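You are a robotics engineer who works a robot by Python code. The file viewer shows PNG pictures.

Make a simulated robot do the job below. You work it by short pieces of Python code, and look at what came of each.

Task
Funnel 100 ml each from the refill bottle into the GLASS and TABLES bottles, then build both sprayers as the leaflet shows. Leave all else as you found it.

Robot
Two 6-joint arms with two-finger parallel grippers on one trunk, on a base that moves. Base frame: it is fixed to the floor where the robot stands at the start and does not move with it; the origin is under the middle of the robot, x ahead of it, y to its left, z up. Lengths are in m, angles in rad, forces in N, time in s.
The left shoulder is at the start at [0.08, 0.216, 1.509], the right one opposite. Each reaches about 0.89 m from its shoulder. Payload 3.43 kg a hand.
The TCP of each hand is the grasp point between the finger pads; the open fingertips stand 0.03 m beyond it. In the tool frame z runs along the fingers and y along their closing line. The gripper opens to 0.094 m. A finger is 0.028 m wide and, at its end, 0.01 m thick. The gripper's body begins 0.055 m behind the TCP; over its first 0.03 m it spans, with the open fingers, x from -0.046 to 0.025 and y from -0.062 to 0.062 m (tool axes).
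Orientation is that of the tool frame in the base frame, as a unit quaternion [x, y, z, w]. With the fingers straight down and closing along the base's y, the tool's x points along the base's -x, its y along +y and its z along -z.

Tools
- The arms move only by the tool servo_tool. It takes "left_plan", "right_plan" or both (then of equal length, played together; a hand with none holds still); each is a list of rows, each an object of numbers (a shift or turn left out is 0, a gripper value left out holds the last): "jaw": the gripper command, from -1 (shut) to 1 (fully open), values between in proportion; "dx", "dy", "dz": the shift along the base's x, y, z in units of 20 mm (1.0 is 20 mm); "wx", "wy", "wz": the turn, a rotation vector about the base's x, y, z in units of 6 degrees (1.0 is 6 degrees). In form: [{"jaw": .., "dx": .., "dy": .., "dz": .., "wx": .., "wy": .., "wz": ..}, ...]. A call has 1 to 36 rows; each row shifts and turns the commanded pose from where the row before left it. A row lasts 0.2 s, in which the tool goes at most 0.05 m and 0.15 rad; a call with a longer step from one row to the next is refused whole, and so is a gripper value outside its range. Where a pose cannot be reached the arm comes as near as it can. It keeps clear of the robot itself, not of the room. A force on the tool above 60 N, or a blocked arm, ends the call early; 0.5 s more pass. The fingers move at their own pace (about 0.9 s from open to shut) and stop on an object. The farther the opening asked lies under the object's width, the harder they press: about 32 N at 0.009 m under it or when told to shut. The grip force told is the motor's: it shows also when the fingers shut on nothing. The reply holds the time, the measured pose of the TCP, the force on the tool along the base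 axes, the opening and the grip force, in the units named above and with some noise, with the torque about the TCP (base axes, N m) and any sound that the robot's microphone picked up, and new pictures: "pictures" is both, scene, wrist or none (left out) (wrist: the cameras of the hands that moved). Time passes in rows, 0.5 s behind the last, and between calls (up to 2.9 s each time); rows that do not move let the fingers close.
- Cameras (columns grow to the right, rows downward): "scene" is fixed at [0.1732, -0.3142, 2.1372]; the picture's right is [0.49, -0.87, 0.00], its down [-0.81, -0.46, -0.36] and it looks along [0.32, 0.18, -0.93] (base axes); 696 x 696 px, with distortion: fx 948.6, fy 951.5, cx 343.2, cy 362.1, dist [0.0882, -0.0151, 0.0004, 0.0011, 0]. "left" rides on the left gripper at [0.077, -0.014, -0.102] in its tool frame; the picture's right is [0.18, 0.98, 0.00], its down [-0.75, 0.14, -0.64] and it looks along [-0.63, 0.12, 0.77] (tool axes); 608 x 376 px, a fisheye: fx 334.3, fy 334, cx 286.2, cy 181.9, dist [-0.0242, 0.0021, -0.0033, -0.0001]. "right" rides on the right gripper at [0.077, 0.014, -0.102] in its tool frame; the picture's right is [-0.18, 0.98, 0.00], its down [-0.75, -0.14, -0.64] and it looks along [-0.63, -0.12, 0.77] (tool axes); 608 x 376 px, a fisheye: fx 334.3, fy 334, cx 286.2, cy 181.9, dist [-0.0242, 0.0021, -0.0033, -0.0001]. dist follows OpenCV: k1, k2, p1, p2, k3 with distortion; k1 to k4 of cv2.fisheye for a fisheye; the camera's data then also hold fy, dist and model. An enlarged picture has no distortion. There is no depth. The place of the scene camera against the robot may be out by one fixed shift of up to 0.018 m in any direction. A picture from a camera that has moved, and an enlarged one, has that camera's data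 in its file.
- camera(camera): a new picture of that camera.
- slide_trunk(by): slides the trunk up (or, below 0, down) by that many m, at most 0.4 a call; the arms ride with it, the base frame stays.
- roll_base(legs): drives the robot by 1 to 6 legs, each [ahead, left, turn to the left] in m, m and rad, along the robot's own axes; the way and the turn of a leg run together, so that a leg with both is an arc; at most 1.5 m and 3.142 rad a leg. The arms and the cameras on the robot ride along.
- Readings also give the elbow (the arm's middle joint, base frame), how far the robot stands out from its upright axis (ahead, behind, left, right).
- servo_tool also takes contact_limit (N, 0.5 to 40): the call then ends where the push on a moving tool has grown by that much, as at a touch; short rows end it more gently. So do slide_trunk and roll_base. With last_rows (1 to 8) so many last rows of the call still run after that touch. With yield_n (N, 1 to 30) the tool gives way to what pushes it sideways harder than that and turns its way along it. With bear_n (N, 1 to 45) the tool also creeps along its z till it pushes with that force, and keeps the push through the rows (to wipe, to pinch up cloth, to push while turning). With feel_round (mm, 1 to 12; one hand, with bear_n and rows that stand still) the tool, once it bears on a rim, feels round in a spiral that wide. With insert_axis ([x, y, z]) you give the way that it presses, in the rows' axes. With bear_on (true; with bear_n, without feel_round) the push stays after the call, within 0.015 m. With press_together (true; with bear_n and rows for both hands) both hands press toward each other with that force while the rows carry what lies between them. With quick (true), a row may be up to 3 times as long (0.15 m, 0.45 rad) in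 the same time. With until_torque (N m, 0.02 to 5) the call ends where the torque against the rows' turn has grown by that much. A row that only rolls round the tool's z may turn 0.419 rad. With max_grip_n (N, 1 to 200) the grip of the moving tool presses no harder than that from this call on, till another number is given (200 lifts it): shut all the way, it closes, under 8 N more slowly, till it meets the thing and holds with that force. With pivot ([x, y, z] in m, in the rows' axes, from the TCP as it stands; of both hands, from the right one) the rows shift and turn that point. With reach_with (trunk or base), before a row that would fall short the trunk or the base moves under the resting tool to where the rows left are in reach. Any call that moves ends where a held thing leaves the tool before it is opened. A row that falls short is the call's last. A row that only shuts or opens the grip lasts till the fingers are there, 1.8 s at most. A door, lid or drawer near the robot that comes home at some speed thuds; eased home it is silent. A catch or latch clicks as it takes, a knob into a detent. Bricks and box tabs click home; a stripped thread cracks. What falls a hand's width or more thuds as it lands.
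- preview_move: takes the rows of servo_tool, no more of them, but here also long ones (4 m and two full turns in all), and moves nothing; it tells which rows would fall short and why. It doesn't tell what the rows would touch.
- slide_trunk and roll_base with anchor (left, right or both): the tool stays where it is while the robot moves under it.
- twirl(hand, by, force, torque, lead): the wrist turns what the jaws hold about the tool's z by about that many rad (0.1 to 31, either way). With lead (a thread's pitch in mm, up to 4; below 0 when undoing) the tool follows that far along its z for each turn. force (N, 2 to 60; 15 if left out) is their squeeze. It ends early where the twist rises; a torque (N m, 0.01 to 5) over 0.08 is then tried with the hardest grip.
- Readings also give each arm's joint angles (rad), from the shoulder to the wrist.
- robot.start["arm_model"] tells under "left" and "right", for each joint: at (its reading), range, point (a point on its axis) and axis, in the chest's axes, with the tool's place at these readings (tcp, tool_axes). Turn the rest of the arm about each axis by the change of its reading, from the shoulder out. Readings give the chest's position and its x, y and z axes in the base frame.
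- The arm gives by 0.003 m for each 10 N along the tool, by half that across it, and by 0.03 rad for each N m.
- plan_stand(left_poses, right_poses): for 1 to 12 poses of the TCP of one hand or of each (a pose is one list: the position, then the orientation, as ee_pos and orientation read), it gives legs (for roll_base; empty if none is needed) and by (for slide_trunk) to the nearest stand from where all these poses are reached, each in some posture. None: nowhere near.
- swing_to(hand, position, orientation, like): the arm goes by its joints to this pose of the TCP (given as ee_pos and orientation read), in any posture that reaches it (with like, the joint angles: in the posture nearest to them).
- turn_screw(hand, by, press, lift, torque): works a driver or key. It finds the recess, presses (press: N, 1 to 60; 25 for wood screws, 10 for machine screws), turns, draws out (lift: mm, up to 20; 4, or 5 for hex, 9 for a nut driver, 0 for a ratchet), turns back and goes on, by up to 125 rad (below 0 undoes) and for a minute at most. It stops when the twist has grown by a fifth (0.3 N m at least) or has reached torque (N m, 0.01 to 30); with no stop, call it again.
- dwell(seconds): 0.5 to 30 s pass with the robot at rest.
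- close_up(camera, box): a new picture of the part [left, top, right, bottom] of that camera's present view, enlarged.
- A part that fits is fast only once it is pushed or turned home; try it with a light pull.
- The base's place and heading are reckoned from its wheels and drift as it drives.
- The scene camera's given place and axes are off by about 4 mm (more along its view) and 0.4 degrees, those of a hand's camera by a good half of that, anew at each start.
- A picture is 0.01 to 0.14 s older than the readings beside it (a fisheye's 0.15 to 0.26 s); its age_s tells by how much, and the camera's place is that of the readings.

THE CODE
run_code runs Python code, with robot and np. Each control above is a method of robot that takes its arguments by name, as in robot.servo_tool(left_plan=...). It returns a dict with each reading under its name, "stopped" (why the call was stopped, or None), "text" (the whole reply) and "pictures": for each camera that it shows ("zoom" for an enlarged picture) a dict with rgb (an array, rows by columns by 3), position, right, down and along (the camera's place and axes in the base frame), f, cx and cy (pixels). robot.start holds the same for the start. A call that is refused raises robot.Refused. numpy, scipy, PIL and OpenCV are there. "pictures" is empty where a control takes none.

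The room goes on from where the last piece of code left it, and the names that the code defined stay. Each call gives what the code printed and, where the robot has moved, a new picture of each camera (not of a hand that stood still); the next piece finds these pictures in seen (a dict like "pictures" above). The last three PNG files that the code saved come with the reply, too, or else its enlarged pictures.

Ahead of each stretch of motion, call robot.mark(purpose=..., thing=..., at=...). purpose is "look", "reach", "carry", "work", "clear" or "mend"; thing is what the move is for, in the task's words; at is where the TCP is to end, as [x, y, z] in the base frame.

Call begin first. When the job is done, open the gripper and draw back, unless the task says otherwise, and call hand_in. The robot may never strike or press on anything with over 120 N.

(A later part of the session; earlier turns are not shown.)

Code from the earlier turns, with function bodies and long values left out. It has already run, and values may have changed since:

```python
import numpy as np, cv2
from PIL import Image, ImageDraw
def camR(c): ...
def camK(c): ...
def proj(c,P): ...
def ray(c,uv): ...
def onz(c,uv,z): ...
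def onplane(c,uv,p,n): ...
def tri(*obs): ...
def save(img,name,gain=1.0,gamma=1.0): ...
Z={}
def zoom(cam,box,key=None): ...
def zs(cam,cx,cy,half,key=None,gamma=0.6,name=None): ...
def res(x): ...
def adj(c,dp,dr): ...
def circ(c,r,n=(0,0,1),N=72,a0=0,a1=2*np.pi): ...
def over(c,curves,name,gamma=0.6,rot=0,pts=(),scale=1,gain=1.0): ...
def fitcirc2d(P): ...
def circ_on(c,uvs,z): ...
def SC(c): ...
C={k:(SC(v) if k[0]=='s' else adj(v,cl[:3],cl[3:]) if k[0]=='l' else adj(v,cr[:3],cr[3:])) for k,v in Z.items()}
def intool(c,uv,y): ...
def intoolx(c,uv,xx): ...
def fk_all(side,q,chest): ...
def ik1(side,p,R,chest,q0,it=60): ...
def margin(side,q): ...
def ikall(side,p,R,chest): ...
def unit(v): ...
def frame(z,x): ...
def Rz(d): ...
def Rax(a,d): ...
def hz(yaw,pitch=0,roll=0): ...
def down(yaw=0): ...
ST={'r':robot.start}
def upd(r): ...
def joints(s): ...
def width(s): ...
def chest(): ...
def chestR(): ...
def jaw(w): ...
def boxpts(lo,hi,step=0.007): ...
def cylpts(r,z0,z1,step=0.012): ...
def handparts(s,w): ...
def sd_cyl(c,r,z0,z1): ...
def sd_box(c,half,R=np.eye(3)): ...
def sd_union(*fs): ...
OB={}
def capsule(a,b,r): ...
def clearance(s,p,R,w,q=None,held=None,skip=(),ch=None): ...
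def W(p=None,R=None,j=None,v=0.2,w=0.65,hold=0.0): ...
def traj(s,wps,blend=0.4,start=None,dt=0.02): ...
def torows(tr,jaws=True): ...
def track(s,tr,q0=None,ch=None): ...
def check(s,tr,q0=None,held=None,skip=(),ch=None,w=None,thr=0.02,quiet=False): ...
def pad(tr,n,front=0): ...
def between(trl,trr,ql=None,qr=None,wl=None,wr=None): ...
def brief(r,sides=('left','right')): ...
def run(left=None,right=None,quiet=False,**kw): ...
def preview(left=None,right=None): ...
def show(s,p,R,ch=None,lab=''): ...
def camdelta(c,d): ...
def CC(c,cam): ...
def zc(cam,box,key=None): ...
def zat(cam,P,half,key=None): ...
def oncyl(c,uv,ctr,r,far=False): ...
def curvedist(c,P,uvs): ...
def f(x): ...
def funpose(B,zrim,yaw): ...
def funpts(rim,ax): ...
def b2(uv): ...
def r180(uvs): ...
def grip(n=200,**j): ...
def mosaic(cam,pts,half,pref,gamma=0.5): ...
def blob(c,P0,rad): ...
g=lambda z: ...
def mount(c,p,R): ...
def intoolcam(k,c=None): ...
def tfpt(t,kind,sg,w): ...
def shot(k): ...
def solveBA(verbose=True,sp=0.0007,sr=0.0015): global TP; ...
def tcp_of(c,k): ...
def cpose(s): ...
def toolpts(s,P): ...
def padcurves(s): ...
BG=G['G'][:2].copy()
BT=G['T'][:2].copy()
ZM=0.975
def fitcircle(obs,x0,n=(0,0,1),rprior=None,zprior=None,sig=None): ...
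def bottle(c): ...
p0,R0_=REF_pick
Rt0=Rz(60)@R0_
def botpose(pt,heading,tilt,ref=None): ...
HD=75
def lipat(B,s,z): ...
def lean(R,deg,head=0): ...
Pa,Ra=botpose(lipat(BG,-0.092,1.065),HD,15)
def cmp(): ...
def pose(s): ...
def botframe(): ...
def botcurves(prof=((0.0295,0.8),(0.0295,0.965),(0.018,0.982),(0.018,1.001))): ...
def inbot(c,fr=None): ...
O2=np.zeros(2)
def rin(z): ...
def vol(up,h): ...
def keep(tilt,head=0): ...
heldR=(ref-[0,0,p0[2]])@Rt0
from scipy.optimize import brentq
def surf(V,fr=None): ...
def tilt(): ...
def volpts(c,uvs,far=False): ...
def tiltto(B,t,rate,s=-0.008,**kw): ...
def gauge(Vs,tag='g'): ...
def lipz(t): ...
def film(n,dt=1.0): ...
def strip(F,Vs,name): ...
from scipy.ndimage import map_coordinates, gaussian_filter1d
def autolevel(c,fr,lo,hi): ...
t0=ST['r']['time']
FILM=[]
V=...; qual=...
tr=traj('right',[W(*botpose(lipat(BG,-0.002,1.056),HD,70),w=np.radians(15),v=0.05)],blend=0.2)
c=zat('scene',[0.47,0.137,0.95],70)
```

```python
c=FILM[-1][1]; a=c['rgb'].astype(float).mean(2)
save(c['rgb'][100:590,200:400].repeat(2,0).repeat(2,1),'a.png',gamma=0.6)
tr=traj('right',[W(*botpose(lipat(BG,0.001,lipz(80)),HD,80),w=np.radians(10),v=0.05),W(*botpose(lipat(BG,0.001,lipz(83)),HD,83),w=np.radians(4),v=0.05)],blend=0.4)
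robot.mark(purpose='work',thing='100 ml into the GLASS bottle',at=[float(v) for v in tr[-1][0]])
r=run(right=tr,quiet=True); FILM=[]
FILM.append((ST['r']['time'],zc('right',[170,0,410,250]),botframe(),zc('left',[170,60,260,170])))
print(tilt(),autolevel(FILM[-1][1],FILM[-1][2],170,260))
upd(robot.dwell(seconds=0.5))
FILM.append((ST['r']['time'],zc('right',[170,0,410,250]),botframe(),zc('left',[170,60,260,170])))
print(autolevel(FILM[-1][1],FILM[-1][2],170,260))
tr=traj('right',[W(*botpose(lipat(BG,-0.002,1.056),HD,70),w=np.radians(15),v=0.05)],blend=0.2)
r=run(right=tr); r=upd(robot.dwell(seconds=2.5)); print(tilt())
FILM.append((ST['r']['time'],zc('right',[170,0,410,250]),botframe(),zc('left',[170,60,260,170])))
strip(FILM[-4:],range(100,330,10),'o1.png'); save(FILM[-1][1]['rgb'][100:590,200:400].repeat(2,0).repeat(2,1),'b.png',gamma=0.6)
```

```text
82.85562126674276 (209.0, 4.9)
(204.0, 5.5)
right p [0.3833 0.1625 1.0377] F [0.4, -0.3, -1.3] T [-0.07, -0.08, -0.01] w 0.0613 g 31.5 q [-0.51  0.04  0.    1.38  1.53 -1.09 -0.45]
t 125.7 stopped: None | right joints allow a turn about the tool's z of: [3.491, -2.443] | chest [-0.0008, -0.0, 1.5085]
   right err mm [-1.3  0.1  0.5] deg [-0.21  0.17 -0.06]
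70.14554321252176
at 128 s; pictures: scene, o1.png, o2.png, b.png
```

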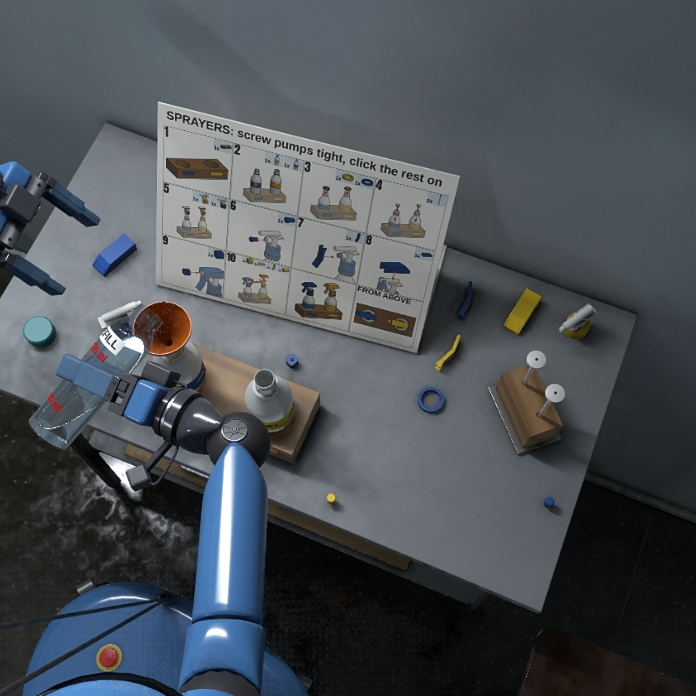

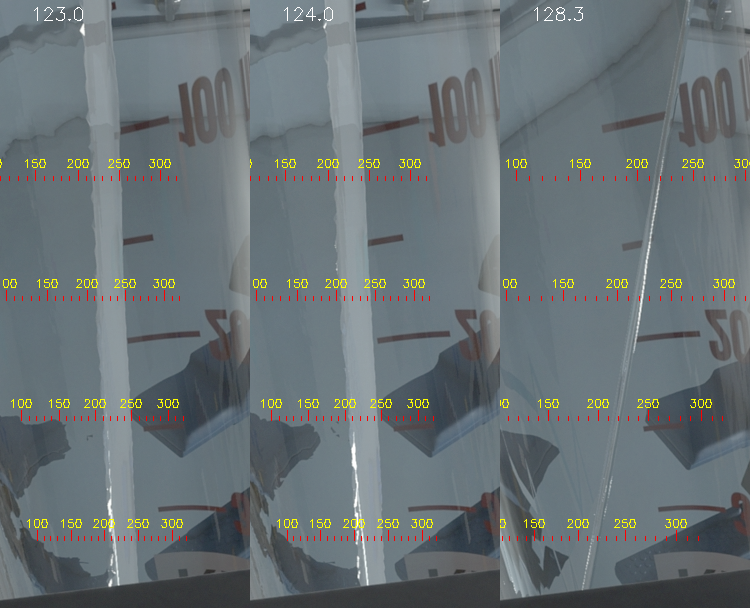

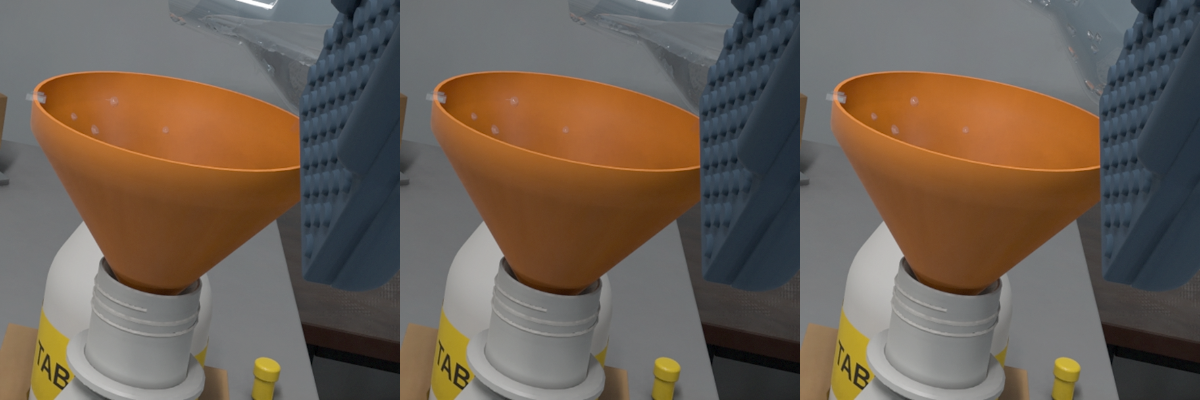

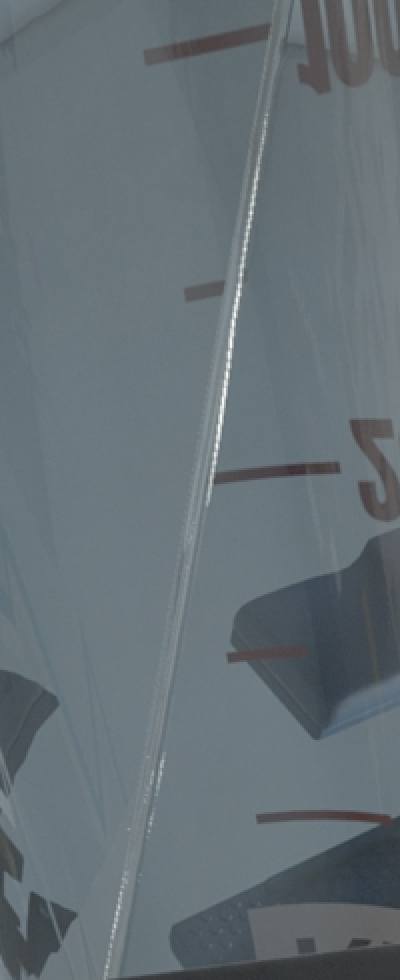

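```python
fr8=(lambda p,R:(p-(R@Rt0.T)@np.array([0,0,p0[2]]),R@Rt0.T))(*tcp_of(Z['r8'],'r'))
def unwarp(c,fr,lo,hi,zlo=0.86,zhi=0.915):
    o,Rb=fr; up=Rb[2]; zz=np.linspace(zlo,zhi,300); s=np.hypot(up[0],up[1]); e=np.array([up[0],up[1],0])/s; f=np.cross([0,0,1.],e)
    if f@(Rb.T@(np.array(c['position'])-o))<0: f=-f
    cols=[]; Vs=np.arange(lo,hi,0.125)
    for V in Vs:
        h=brentq(lambda h:vol(up,h)-V,-1.2,1.2); d=np.clip((h-up[2]*zz)/s,-0.028,0.028)
        P=np.outer(d,e)+np.outer(np.sqrt(0.0281**2-d*d),f)+np.outer(zz,[0,0,1.]); cols.append(proj(c,o+P@Rb.T))
    M=np.array(cols).transpose(1,0,2).astype(np.float32); a=cv2.remap(c['rgb'],M[...,0],M[...,1],cv2.INTER_CUBIC); a=(np.clip(a/255,0,1)**0.6*255).astype(np.uint8).copy()
    for V in range(int(lo),int(hi),5):
        u=int((V-lo)*8); cv2.line(a,(u,0),(u,12),(255,0,0),1)
        if V%10==0: cv2.putText(a,str(V),(u-12,26),0,0.45,(255,255,0),1)
    return a
A=unwarp(C['r8'],fr8,280,340,0.885,0.915); Bq=unwarp(zc('right',[220,60,360,240]),botframe(),190,250)
Image.fromarray(np.hstack([A,Bq])).save('a.png')
c=zc('left',[10,10,150,150],'l9b'); save(np.rot90(c['rgb'],2),'o2.png',gamma=0.7); over(c,[surf(212)],'o1.png',rot=2,gamma=0.7)
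r=upd(robot.dwell(seconds=8)); print(r['text'])
```

```text
time: 136.3
left_ee_pos: [0.4989, 0.2916, 1.0743]
left_orientation: [0.603, 0.72, -0.221, 0.263]
left_force: [0.0, -0.3, 0.1]
left_mean force: [0.08, 0.05, 0.01]
left_wrist_torque: [-0.01, -0.01, -0.06]
left_width: 0.0934
left_gripper_force: 0.1
left_joint angles: [0.476, 0.272, 0.0, 1.607, 0.744, -1.998, -1.59]
left_elbow: [0.1966, 0.2773, 1.1703]
right_ee_pos: [0.384, 0.1634, 1.0352]
right_orientation: [-0.136, 0.732, 0.66, 0.096]
right_force: [0.0, 0.2, -2.1]
right_mean force: [0.0, 0.09, -2.29]
right_wrist_torque: [-0.03, -0.05, 0.0]
right_width: 0.0613
right_gripper_force: 31.7
right_joint angles: [-0.511, 0.037, 0.0, 1.37, 1.532, -1.087, -0.456]
right_elbow: [0.1242, -0.19, 1.1479]
trunk travel left (down, up): [-0.84, 0.0]
robot x, y, heading: [0.0001, -0.0007, 0.001]
stands out: [0.564, 0.332, 0.481, 0.311]
chest position: [-0.0007, -0.0, 1.5085]
chest axes: [[1.0, 0.0, -0.0003], [0.0, 1.0, -0.0002], [0.0003, 0.0002, 1.0]]
at 136 s; pictures: scene, a.png, o2.png, o1.png
```

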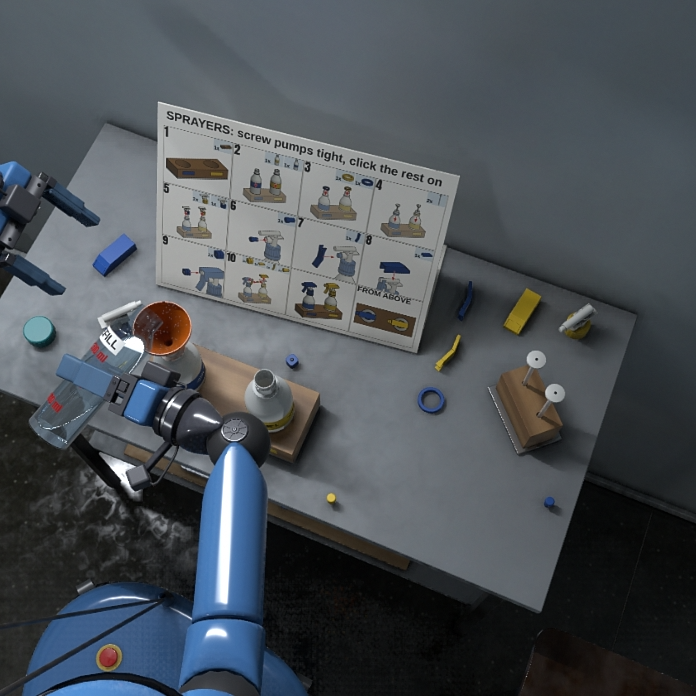

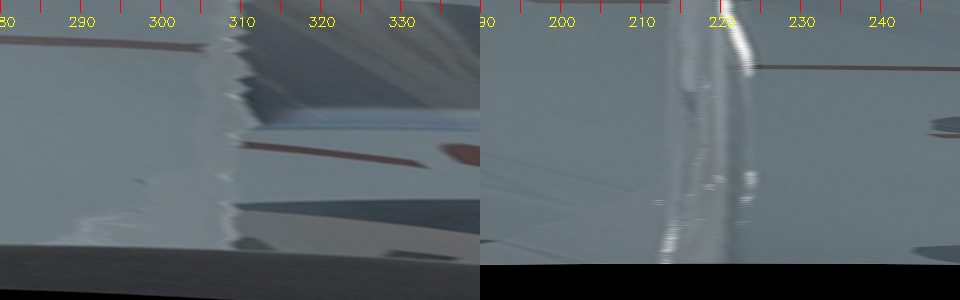

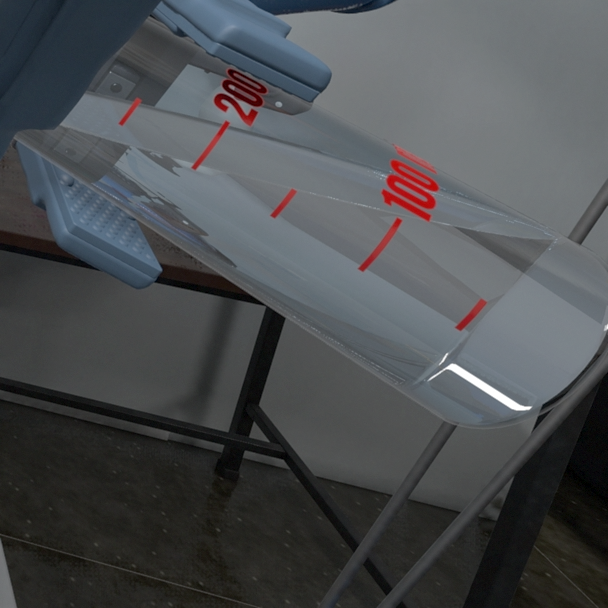

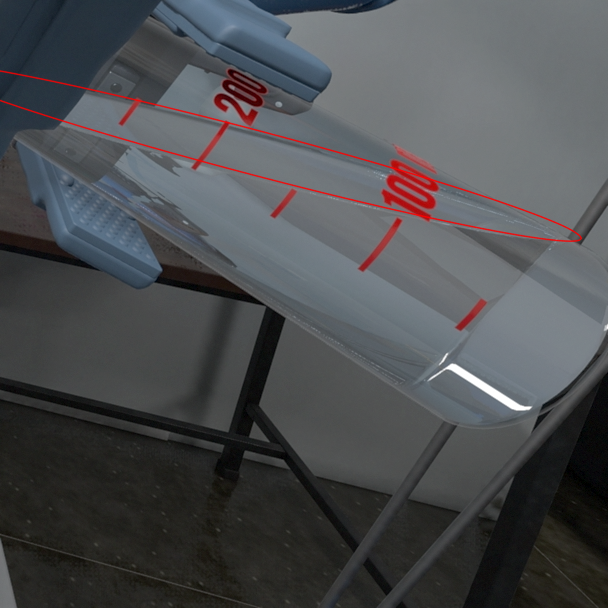

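```python
tr=traj('right',[W(*botpose(lipat(BG,-0.045,1.066),HD,45),w=0.45),W(Pa,Ra,w=0.4)],blend=0.8)
check('right',tr,held=heldR,w=0.061,thr=0.02)
robot.mark(purpose='clear',thing='refill bottle',at=[float(v) for v in Pa])
r=run(right=tr); r=upd(robot.dwell(seconds=20)); print(r['right_mean force'],r['left_mean force'],tilt())
c=zc('left',[10,0,190,200],'l10_b'); 
A=np.rot90((np.clip(C['l7_b']['rgb']/255,0,1)**0.6*255).astype(np.uint8),2)[200:600,150:450]; Bq=np.rot90((np.clip(c['rgb']/255,0,1)**0.6*255).astype(np.uint8),2)[200:600,150:450]
Image.fromarray(cv2.resize(np.hstack([A,Bq]),None,fx=2,fy=2,interpolation=cv2.INTER_CUBIC)).save('a.png')
c=zc('right',[190,20,400,250],'r10'); over(c,[surf(212)],'o1.png',rot=2)
```

```text
right rows 16 ikerr 0.0000@16 margin 0.92 max dq 0.07 q_end [-0.69 -0.07  0.    1.39  1.39 -0.68 -1.32]
   near: [('held', 'funnel', np.float64(9.3), 0), ('body', 'funnel', np.float64(9.9), 0)]
right p [0.3537 0.1731 0.9668] F [-0.8, 0.3, -2.9] T [-0.01, -0.02, 0.01] w 0.0613 g 31.5 q [-0.68 -0.07  0.    1.39  1.4  -0.69 -1.33]
t 139.7 stopped: None | right joints allow a turn about the tool's z of: [4.363, -1.571] | chest [-0.0007, -0.0, 1.5085]
   right err mm [0.9 1.2 0.1] deg [ 0.04 -0.05  0.38]
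[0.01, 0.04, -2.38] [-0.04, 0.0, 0.02] 15.024924312666736
at 160 s; pictures: scene, right, a.png, o1.png
```

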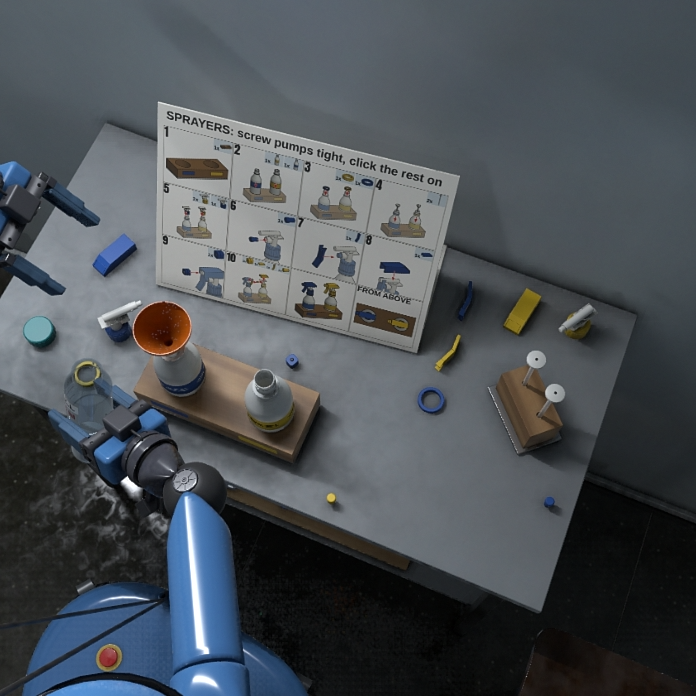

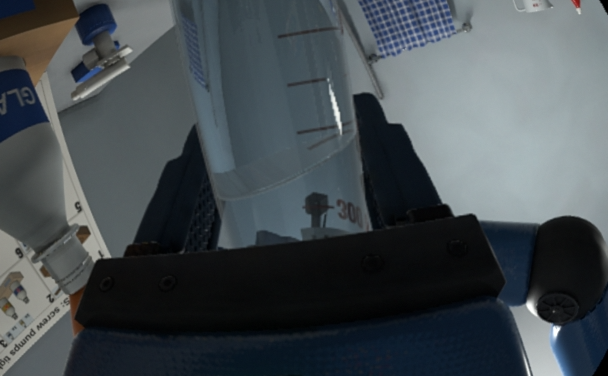

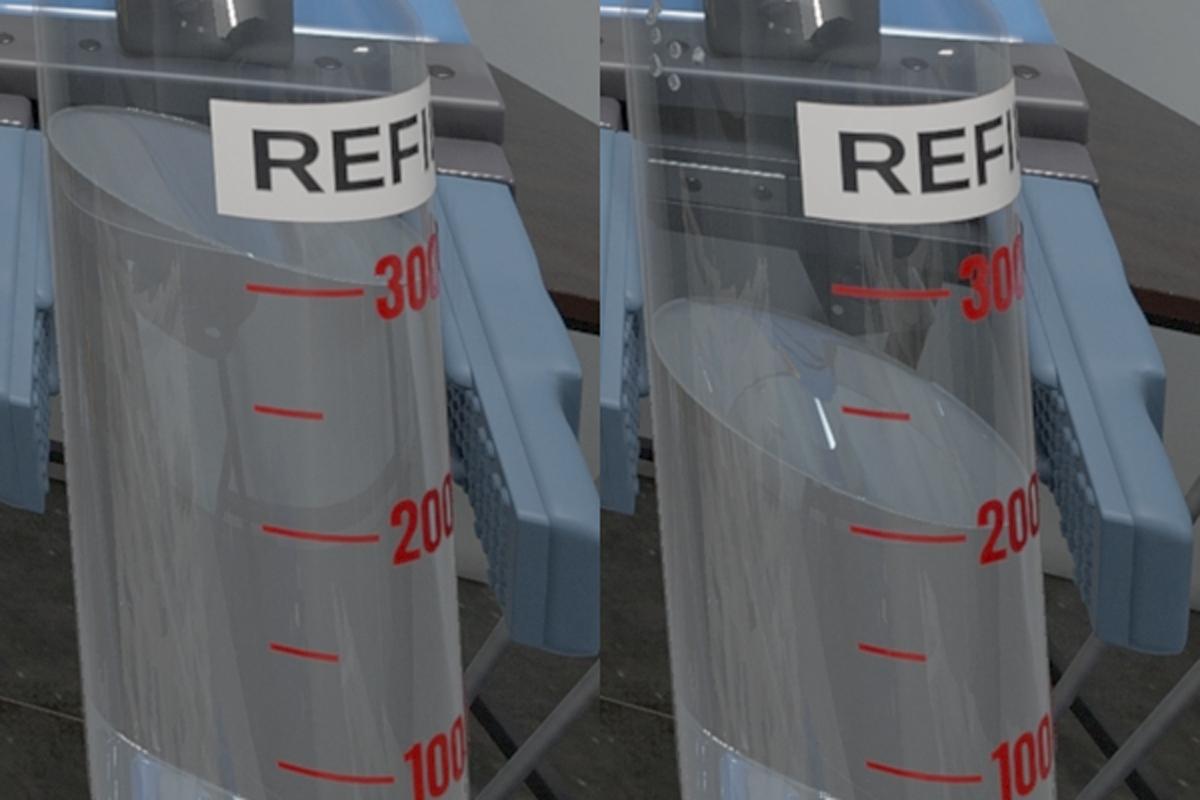

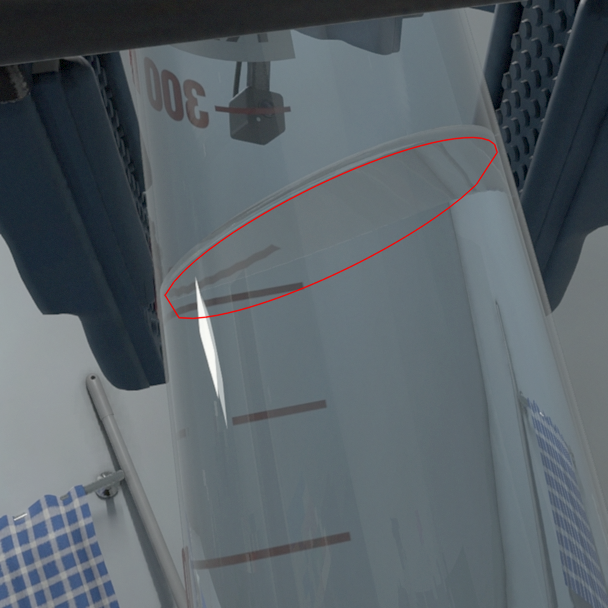

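```python
Rf=hz(-62,55); zf=Rf[:,2]
def bandpose(B,zrim,R): return np.r_[B,zrim-0.0045]-0.015*R[:,2]
Pf=bandpose(BG,1.0187,Rf)
trL=traj('left',[W(Pf-zf*0.06,Rf,1.0,v=0.12),W(Pf,v=0.08)])
Pb,Rb_=botpose(lipat(BT,-0.11,1.065),HD,15)
trR=traj('right',[W(Pb,Rb_,v=0.13)],blend=0.6)
qL=check('left',trL,thr=0.03); qR=check('right',trR,held=heldR,w=0.061,thr=0.03); between(trL,trR,wr=0.061)
heldL=(funpts(np.r_[BG,1.0187],np.array([0,0,1.]))-Pf)@Rf
t2=traj('left',[W(Pf+[0,0,0.062],v=0.1),W(bandpose(BT,1.0187+0.062,Rf),v=0.15),W(bandpose(BT,1.0187+0.01,Rf),v=0.08)],start=(Pf,Rf),blend=0.3)
q2=check('left',t2,q0=qL[-1],held=heldL,w=0.072,skip=('funnel',)); between(t2,[trR[-1]],qL[-1],qR[-1],wl=0.072,wr=0.061)
from scipy.spatial import cKDTree
print(min(cKDTree(Pb+heldR@Rb_.T).query(np.vstack(list(clearance('left',p,R,0.094)[1].values())))[0].min() for p,R,j in t2))
```

```text
left rows 11 ikerr 0.0000@0 margin 0.02 max dq 0.10 q_end [ 0.09 -0.02  0.    1.86  0.56 -1.58 -1.1 ]
   near: [('fing', 'funnel', np.float64(9.0), 10)]
right rows 9 ikerr 0.0000@6 margin 0.91 max dq 0.08 q_end [-0.25 -0.24  0.    1.56  1.35 -1.09 -1.43]
   near: []
   between arms (np.float64(0.0688), 11, 'fing', 'fing')
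left rows 13 ikerr 0.0000@8 margin 0.28 max dq 0.08 q_end [-0.28  0.07  0.    1.79  0.43 -1.42 -0.77]
   near: [('held', 'glass', np.float64(-13.0), 0), ('held', 'tables', np.float64(-8.8), 13)]
   between arms (np.float64(0.0335), 13, 'fing', 'body')
0.02223768472915655
at 160 s; pictures: none, as the robot has not moved
```

```python
robot.mark(purpose='reach',thing='funnel',at=[float(v) for v in Pf])
r=run(left=trL,right=trR); r=grip(n=12,left=-1.0)
c=zc('left',[170,0,400,210],'l11'); over(c,[circ([*BG,1.0187],0.037),circ([*BG,ZM],0.0135)]+padcurves('left'),'o1.png',rot=2)
```

```text
left p [0.4794 0.1438 1.0291] F [0.5, 0.3, -0.4] T [0.01, -0.01, -0.01] w 0.0934 g 0.0 q [ 0.1  -0.02  0.    1.86  0.57 -1.58 -1.1 ]
right p [0.3541 0.0362 0.969 ] F [0.0, 0.2, -2.8] T [-0.01, 0.0, 0.0] w 0.0613 g 32.1 q [-0.24 -0.24  0.    1.56  1.35 -1.1  -1.44]
t 162.3 stopped: None | left joints allow a turn about the tool's z of: [1.92, -4.014] / right joints allow a turn about the tool's z of: [4.363, -1.571] | chest [-0.0008, -0.0001, 1.5085]
   left err mm [ 1.3 -0.1  1.1] deg [-0.41 -0.26 -0.17]
   right err mm [-0.7 -1.5 -0.3] deg [ 0.07 -0.15 -0.14]
left p [0.4812 0.1434 1.0304] F [-0.4, 0.4, 1.7] T [0.0, -0.01, -0.03] w 0.0716 g 9.2 q [ 0.1  -0.02  0.    1.87  0.56 -1.58 -1.1 ]
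t 164.6 stopped: None | left joints allow a turn about the tool's z of: [1.92, -4.014] | chest [-0.0009, -0.0002, 1.5085]
at 165 s; pictures: scene, right, left, o1.png
```

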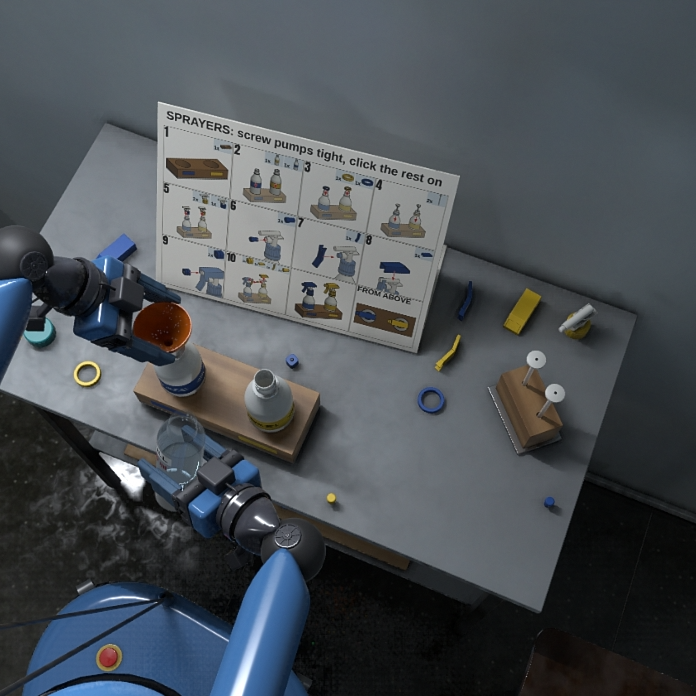

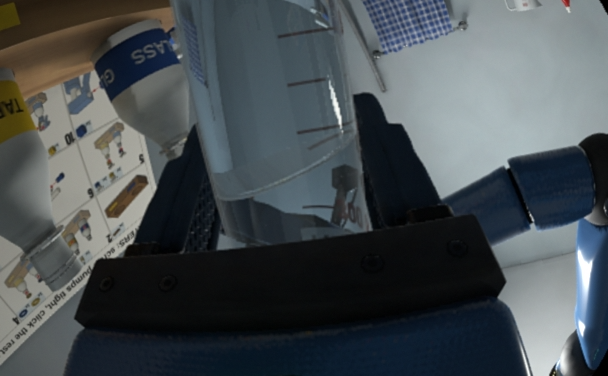

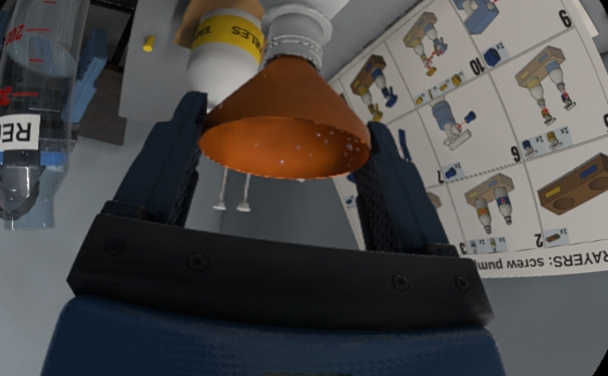

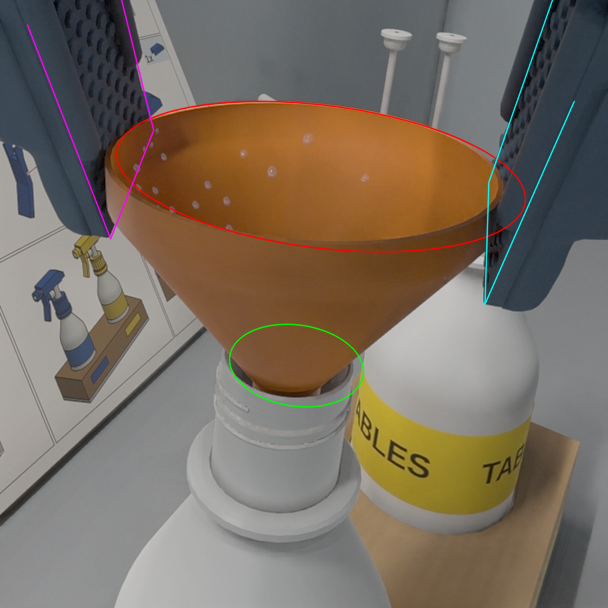

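```python
r=upd(robot.dwell(seconds=0.5)); brief(r,('left',)); cmp()
c=zc('scene',[50,290,200,440],'s11_b'); 
g=lambda z:(np.clip(z['rgb']/255,0,1)**0.7*255).astype(np.uint8)
A=g(C['s7_b']); Bq=g(c); Image.fromarray(np.hstack([A[20:540,340:],Bq[20:540,340:],((A.astype(int)+Bq)//2).astype(np.uint8)[20:540,340:]])).save('a.png')
c=zat('scene',pose('left')[0],50,'s11_h'); over(c,padcurves('left')+[circ([*BG,1.0187],0.037)],'o1.png')
c=zc('left',[170,0,400,210],'l11'); over(c,[circ([*BG,1.0187],0.037),circ([*BG,ZM],0.0135)]+padcurves('left'),'o2.png',rot=2)
```

```text
left p [0.481  0.1432 1.0303] F [0.5, 0.9, 1.7] T [-0.05, 0.02, -0.02] w 0.0713 g 10.0 q [ 0.1  -0.02  0.    1.86  0.56 -1.58 -1.1 ]
t 165.3 stopped: None |  | chest [-0.001, -0.0003, 1.5085]
left cam [0.4828 0.1451 1.0277] reading-cam [0. 0. 0.] [0. 0. 0.] fk-cam [-3.9 -0.6  1.7]
right cam [0.3515 0.0364 0.9705] reading-cam [0. 0. 0.] [0. 0. 0.] fk-cam [ 1.4 -1.1 -0.3]
at 165 s; pictures: scene, a.png, o1.png, o2.png
```

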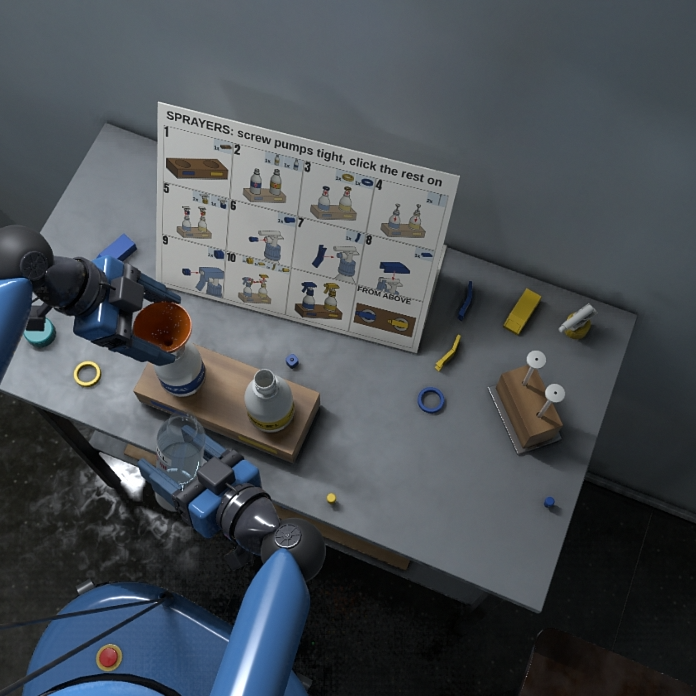

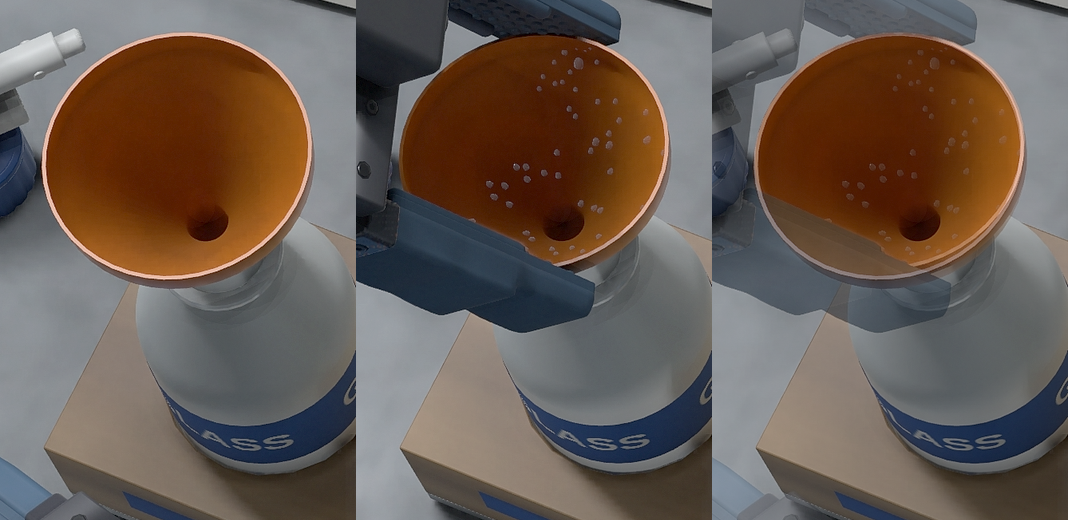

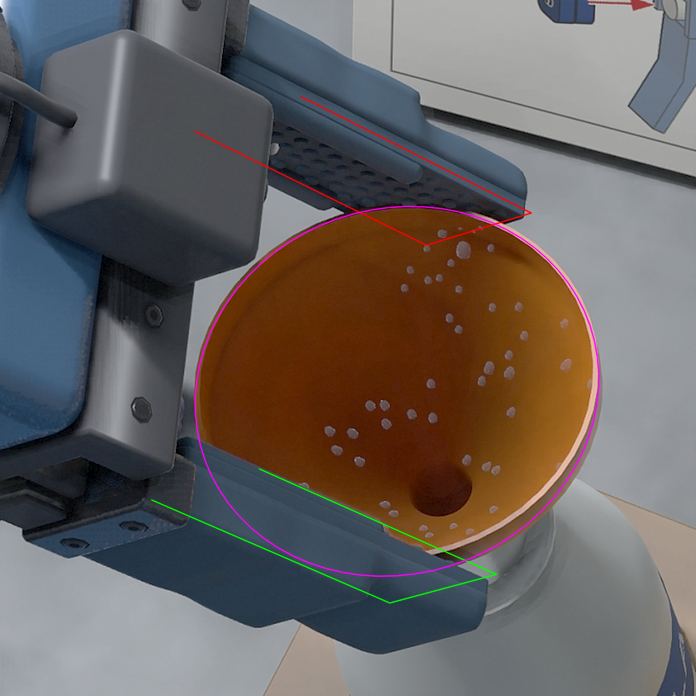

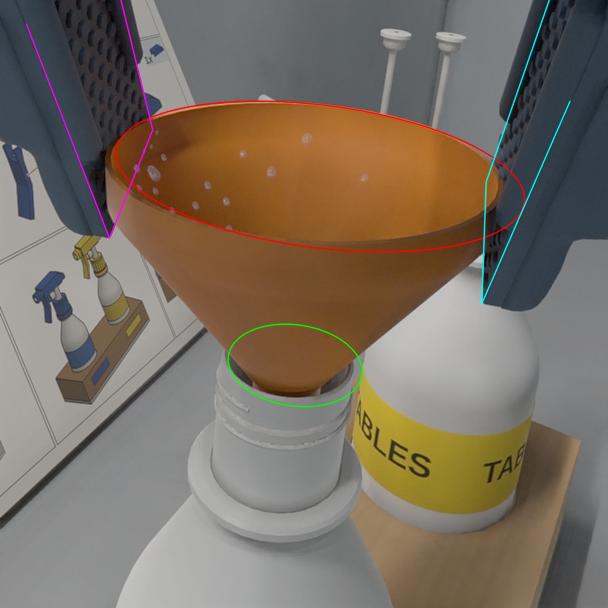

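```python
p,R=pose('left'); dB=np.r_[BT-BG,0]; Pf0=p.copy()
tr=traj('left',[W(p+[0,0,0.064],v=0.1),W(p+dB+[0,0,0.06],v=0.15)],blend=0.3)
robot.mark(purpose='carry',thing='funnel',at=[float(v) for v in p+dB])
r=run(left=tr); del OB['funnel']
c=zc('left',[220,0,370,150],'l12'); over(c,[circ([*BT,ZM],0.0135),circ([*BT,0.9965],0.0058)],'o1.png',rot=2)
c=zat('right',[*BT,0.99],45,'r12'); over(c,[circ([*BT,ZM],0.0135),circ([*BT,0.9965],0.0058)],'o2.png',rot=2)
```

```text
left p [0.4949 0.0061 1.0888] F [-0.3, -0.9, -0.3] T [0.0, 0.0, -0.01] w 0.0713 g 9.6 q [-0.28  0.1   0.    1.92  0.43 -1.56 -0.7 ]
t 167.8 stopped: None | left joints allow a turn about the tool's z of: [2.269, -3.665] | chest [-0.0007, -0.0001, 1.5085]
   left err mm [-3.4  0.7  0. ] deg [-0.14  0.2   0.15]
at 168 s; pictures: scene, left, o1.png, o2.png
```

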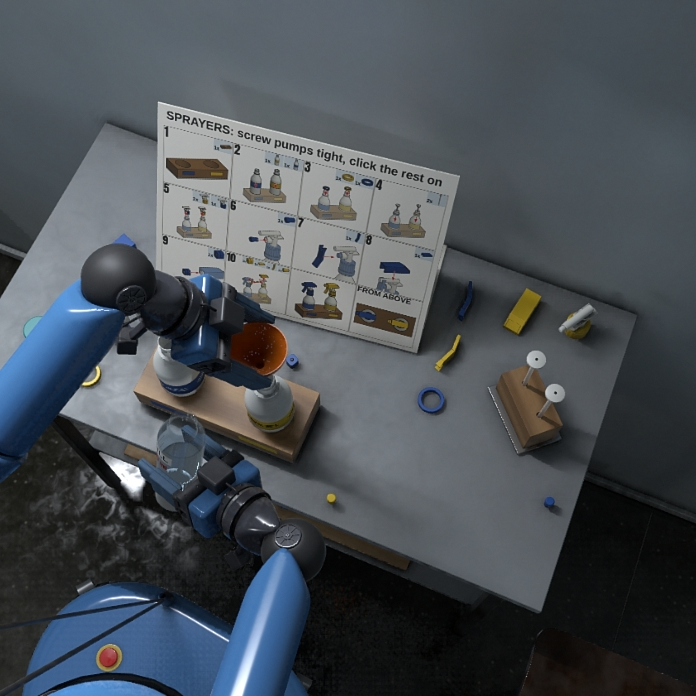

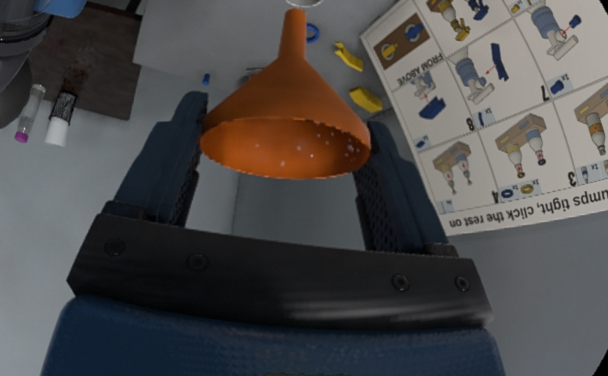

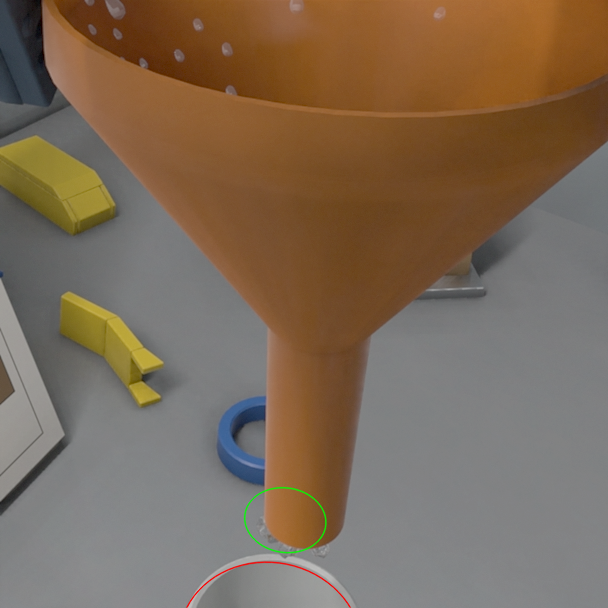

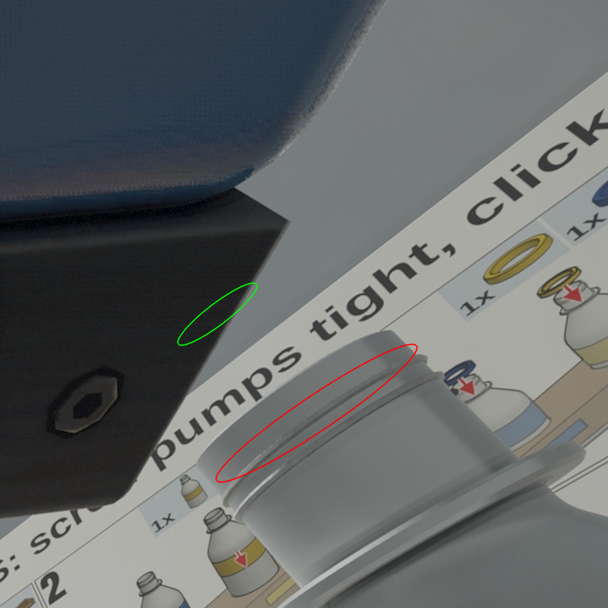

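```python
p,R=pose('left'); d=R[:,1]*0.0023
robot.mark(purpose='carry',thing='funnel',at=[float(v) for v in p+d+[0,0,-0.06]])
r=run(left=traj('left',[W(p+d+[0,0,-0.01],v=0.07),W(p+d+[0,0,-0.052],v=0.08)],blend=0.3))
p,R=pose('left'); r=run(left=traj('left',[W(p+[0,0,-0.016],v=0.012)],blend=0),contact_limit=2.5)
FUN_T=pose('left'); print(FUN_T[0])
r=grip(left=1.0)
OB['funnel']=sd_union(sd_cyl(BT,0.038,1.005,1.02),sd_cyl(BT,0.026,0.99,1.02))
p,R=pose('left'); Pw2=np.array([0.535,0.165,1.075]); Rw2=hz(-82,45)
tr=traj('left',[W(p-R[:,2]*0.06,v=0.15),W(Pw2,Rw2)]); check('left',tr)
robot.mark(purpose='clear',thing='funnel',at=[float(v) for v in Pw2])
r=run(left=tr)
c=zat('scene',[*BT,1.0],45,'s13'); over(c,[circ([*BT,1.0187],0.037)],'o1.png')
```

```text
left p [0.4985 0.007  1.037 ] F [-0.2, -0.4, -0.6] T [0.03, -0.01, 0.03] w 0.0713 g 9.0 q [-0.28  0.07  0.    1.79  0.44 -1.42 -0.78]
t 169.4 stopped: None | left joints allow a turn about the tool's z of: [2.094, -3.665] | chest [-0.0007, -0.0002, 1.5085]
   left err mm [ 1.2 -0.7 -0.7] deg [ 0.09  0.   -0.12]
left p [0.4991 0.0078 1.0302] F [0.4, -1.1, 0.8] T [-0.04, 0.04, -0.02] w 0.0712 g 9.7 q [-0.28  0.07  0.    1.77  0.44 -1.4  -0.79]
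t 171.0 stopped: stopped in row 6 (left hand): the force on the tool changed by as much as was asked; the commanded pose now lies on the row's line, as far along as the tool got | left joints allow a turn about the tool's z of: [2.094, -3.665] / stopped in row 6 (left hand): the force on the tool changed by as much as was asked; the commanded pose now lies on the row's line, as far along as the tool got | chest [-0.0005, -0.0002, 1.5085]
   left err mm [1.9 0.7 8.6] deg [-0.01 -0.12  0.06]
[0.5011 0.0082 1.0276]
left p [0.4983 0.0085 1.0299] F [0.8, -0.2, -0.1] T [-0.01, 0.0, -0.02] w 0.094 g 0.0 q [-0.28  0.07  0.    1.77  0.44 -1.4  -0.79]
t 172.0 stopped: None | left joints allow a turn about the tool's z of: [2.094, -3.665] | chest [-0.0008, -0.0002, 1.5085]
left rows 8 ikerr 0.0000@7 margin 0.19 max dq 0.17 q_end [ 0.21  0.26  0.    1.59  0.81 -1.82 -1.42]
   near: [('fing', 'funnel', np.float64(5.6), 1)]
left p [0.5342 0.1653 1.0737] F [0.0, -1.8, -0.6] T [-0.04, 0.0, 0.03] w 0.094 g 0.1 q [ 0.21  0.26  0.    1.6   0.81 -1.82 -1.42]
t 174.9 stopped: None | left joints allow a turn about the tool's z of: [1.571, -4.363] | chest [-0.0008, -0.0002, 1.5085]
   left err mm [-0.3  1.2 -3.1] deg [ 0.27 -0.01  0.27]
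at 175 s; pictures: scene, left, o1.png
```

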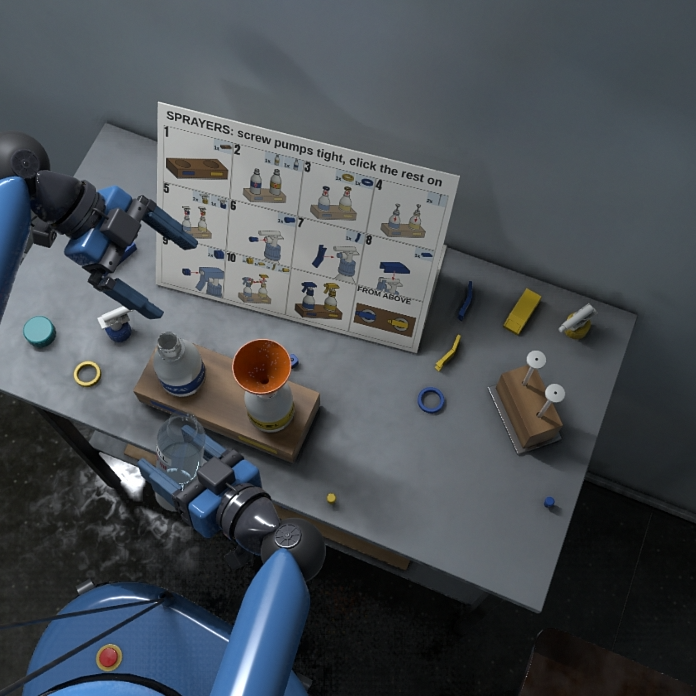

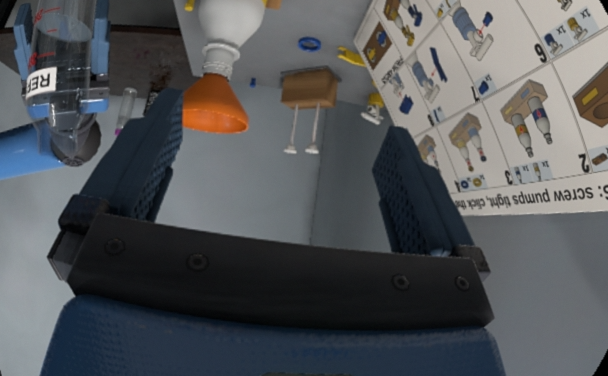

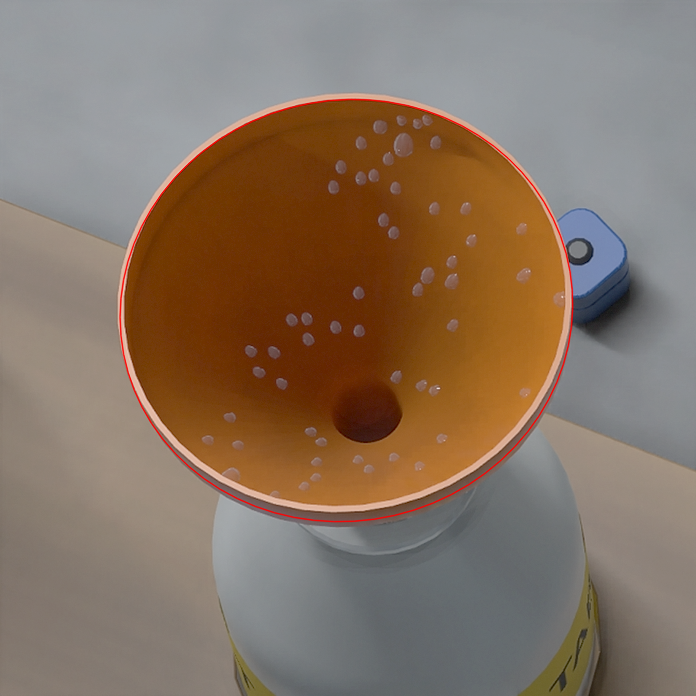

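```python
hd=brentq(lambda h:keep(82.75,h)-212,0,0.01); t2=brentq(lambda t:keep(t,hd)-112,80,95); print(hd,t2,keep(t2))
tr=traj('right',[W(*botpose(lipat(BT,-0.045,1.068),HD,47),w=0.45),W(*botpose(lipat(BT,-0.004,1.053),HD,72),w=0.35),W(*botpose(lipat(BT,0.001,lipz(82)),HD,82),w=np.radians(8)),W(*botpose(lipat(BT,0.001,lipz(t2-1.8)),HD,t2-1.8),w=np.radians(2.2))],blend=0.5)
check('right',tr,held=heldR,w=0.061,thr=0.03); between([(*pose('left'),1.0)],tr,wr=0.061)
robot.mark(purpose='work',thing='100 ml into the TABLES bottle',at=[float(v) for v in tr[-1][0]])
r=run(right=tr); FILM=[]
def snap(lo,hi):
    FILM.append((ST['r']['time'],zc('right',[130,0,370,250]),botframe(),zc('left',[170,50,260,160])))
    V,q=autolevel(FILM[-1][1],FILM[-1][2],lo,hi); print(ST['r']['time'],round(tilt(),2),V,q); return V
for i in range(3):
    if i: upd(robot.dwell(seconds=0.5))
    V=snap(90,210)
r=tiltto(BT,t2,4,s=0.001); t0=ST['r']['time']
while True:
    V=snap(70,170); el=ST['r']['time']-t0
    if (V<=107 and el>1.0) or el>3.2: break
    upd(robot.dwell(seconds=0.5))
tr=traj('right',[W(*botpose(lipat(BT,-0.002,1.056),HD,72),w=np.radians(18),v=0.05)],blend=0.2)
r=run(right=tr); r=upd(robot.dwell(seconds=20)); print(r['right_mean force'])
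snap(70,170); strip(FILM[-5:],range(50,330,10),'o1.png')
Image.fromarray(np.hstack([cv2.resize(np.rot90(g(f[3]),2),(300,300)) for f in FILM[:5]])).save('o2.png')
c=zc('left',[0,0,190,190],'l14'); over(c,[surf(112)],'o3.png',rot=2,gamma=0.7)
```

```text
0.00272145852120108 88.28036313533747 87.71861094361935
right rows 32 ikerr 0.0000@21 margin 0.49 max dq 0.09 q_end [-0.11 -0.02  0.    1.44  1.56 -1.52 -0.21]
   near: [('held', 'funnel', np.float64(8.0), 19), ('body', 'funnel', np.float64(12.2), 15)]
   between arms (np.float64(0.1034), 28, 'fing', 'fing')
right p [0.4039 0.0238 1.0538] F [0.4, -0.2, -2.2] T [-0.01, -0.05, 0.0] w 0.0613 g 31.5 q [-0.1  -0.02  0.    1.43  1.56 -1.52 -0.22]
t 181.4 stopped: None | right joints allow a turn about the tool's z of: [3.142, -2.793] | chest [-0.0007, -0.0002, 1.5085]
   right err mm [ 1.6  1.2 -0.7] deg [-0.21 -0.11  0.26]
181.4 86.32 101.0 4.3
183.0 86.32 98.0 3.7
184.7 86.31 98.0 3.9
186.9 88.62 94.0 3.1
188.3 88.62 96.0 3.6
right p [0.3997 0.0246 1.0417] F [0.4, -0.2, -1.1] T [-0.01, -0.04, 0.04] w 0.0613 g 31.9 q [-0.11 -0.04  0.    1.46  1.48 -1.49 -0.44]
t 190.9 stopped: None | right joints allow a turn about the tool's z of: [3.316, -2.443] | chest [-0.0007, -0.0002, 1.5085]
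   right err mm [-0.5  0.9  0.9] deg [-0.06  0.05 -0.13]
[0.01, 0.01, -1.45]
210.9 72.12 117.0 2.9
at 211 s; pictures: scene, right, o1.png, o2.png, o3.png
```

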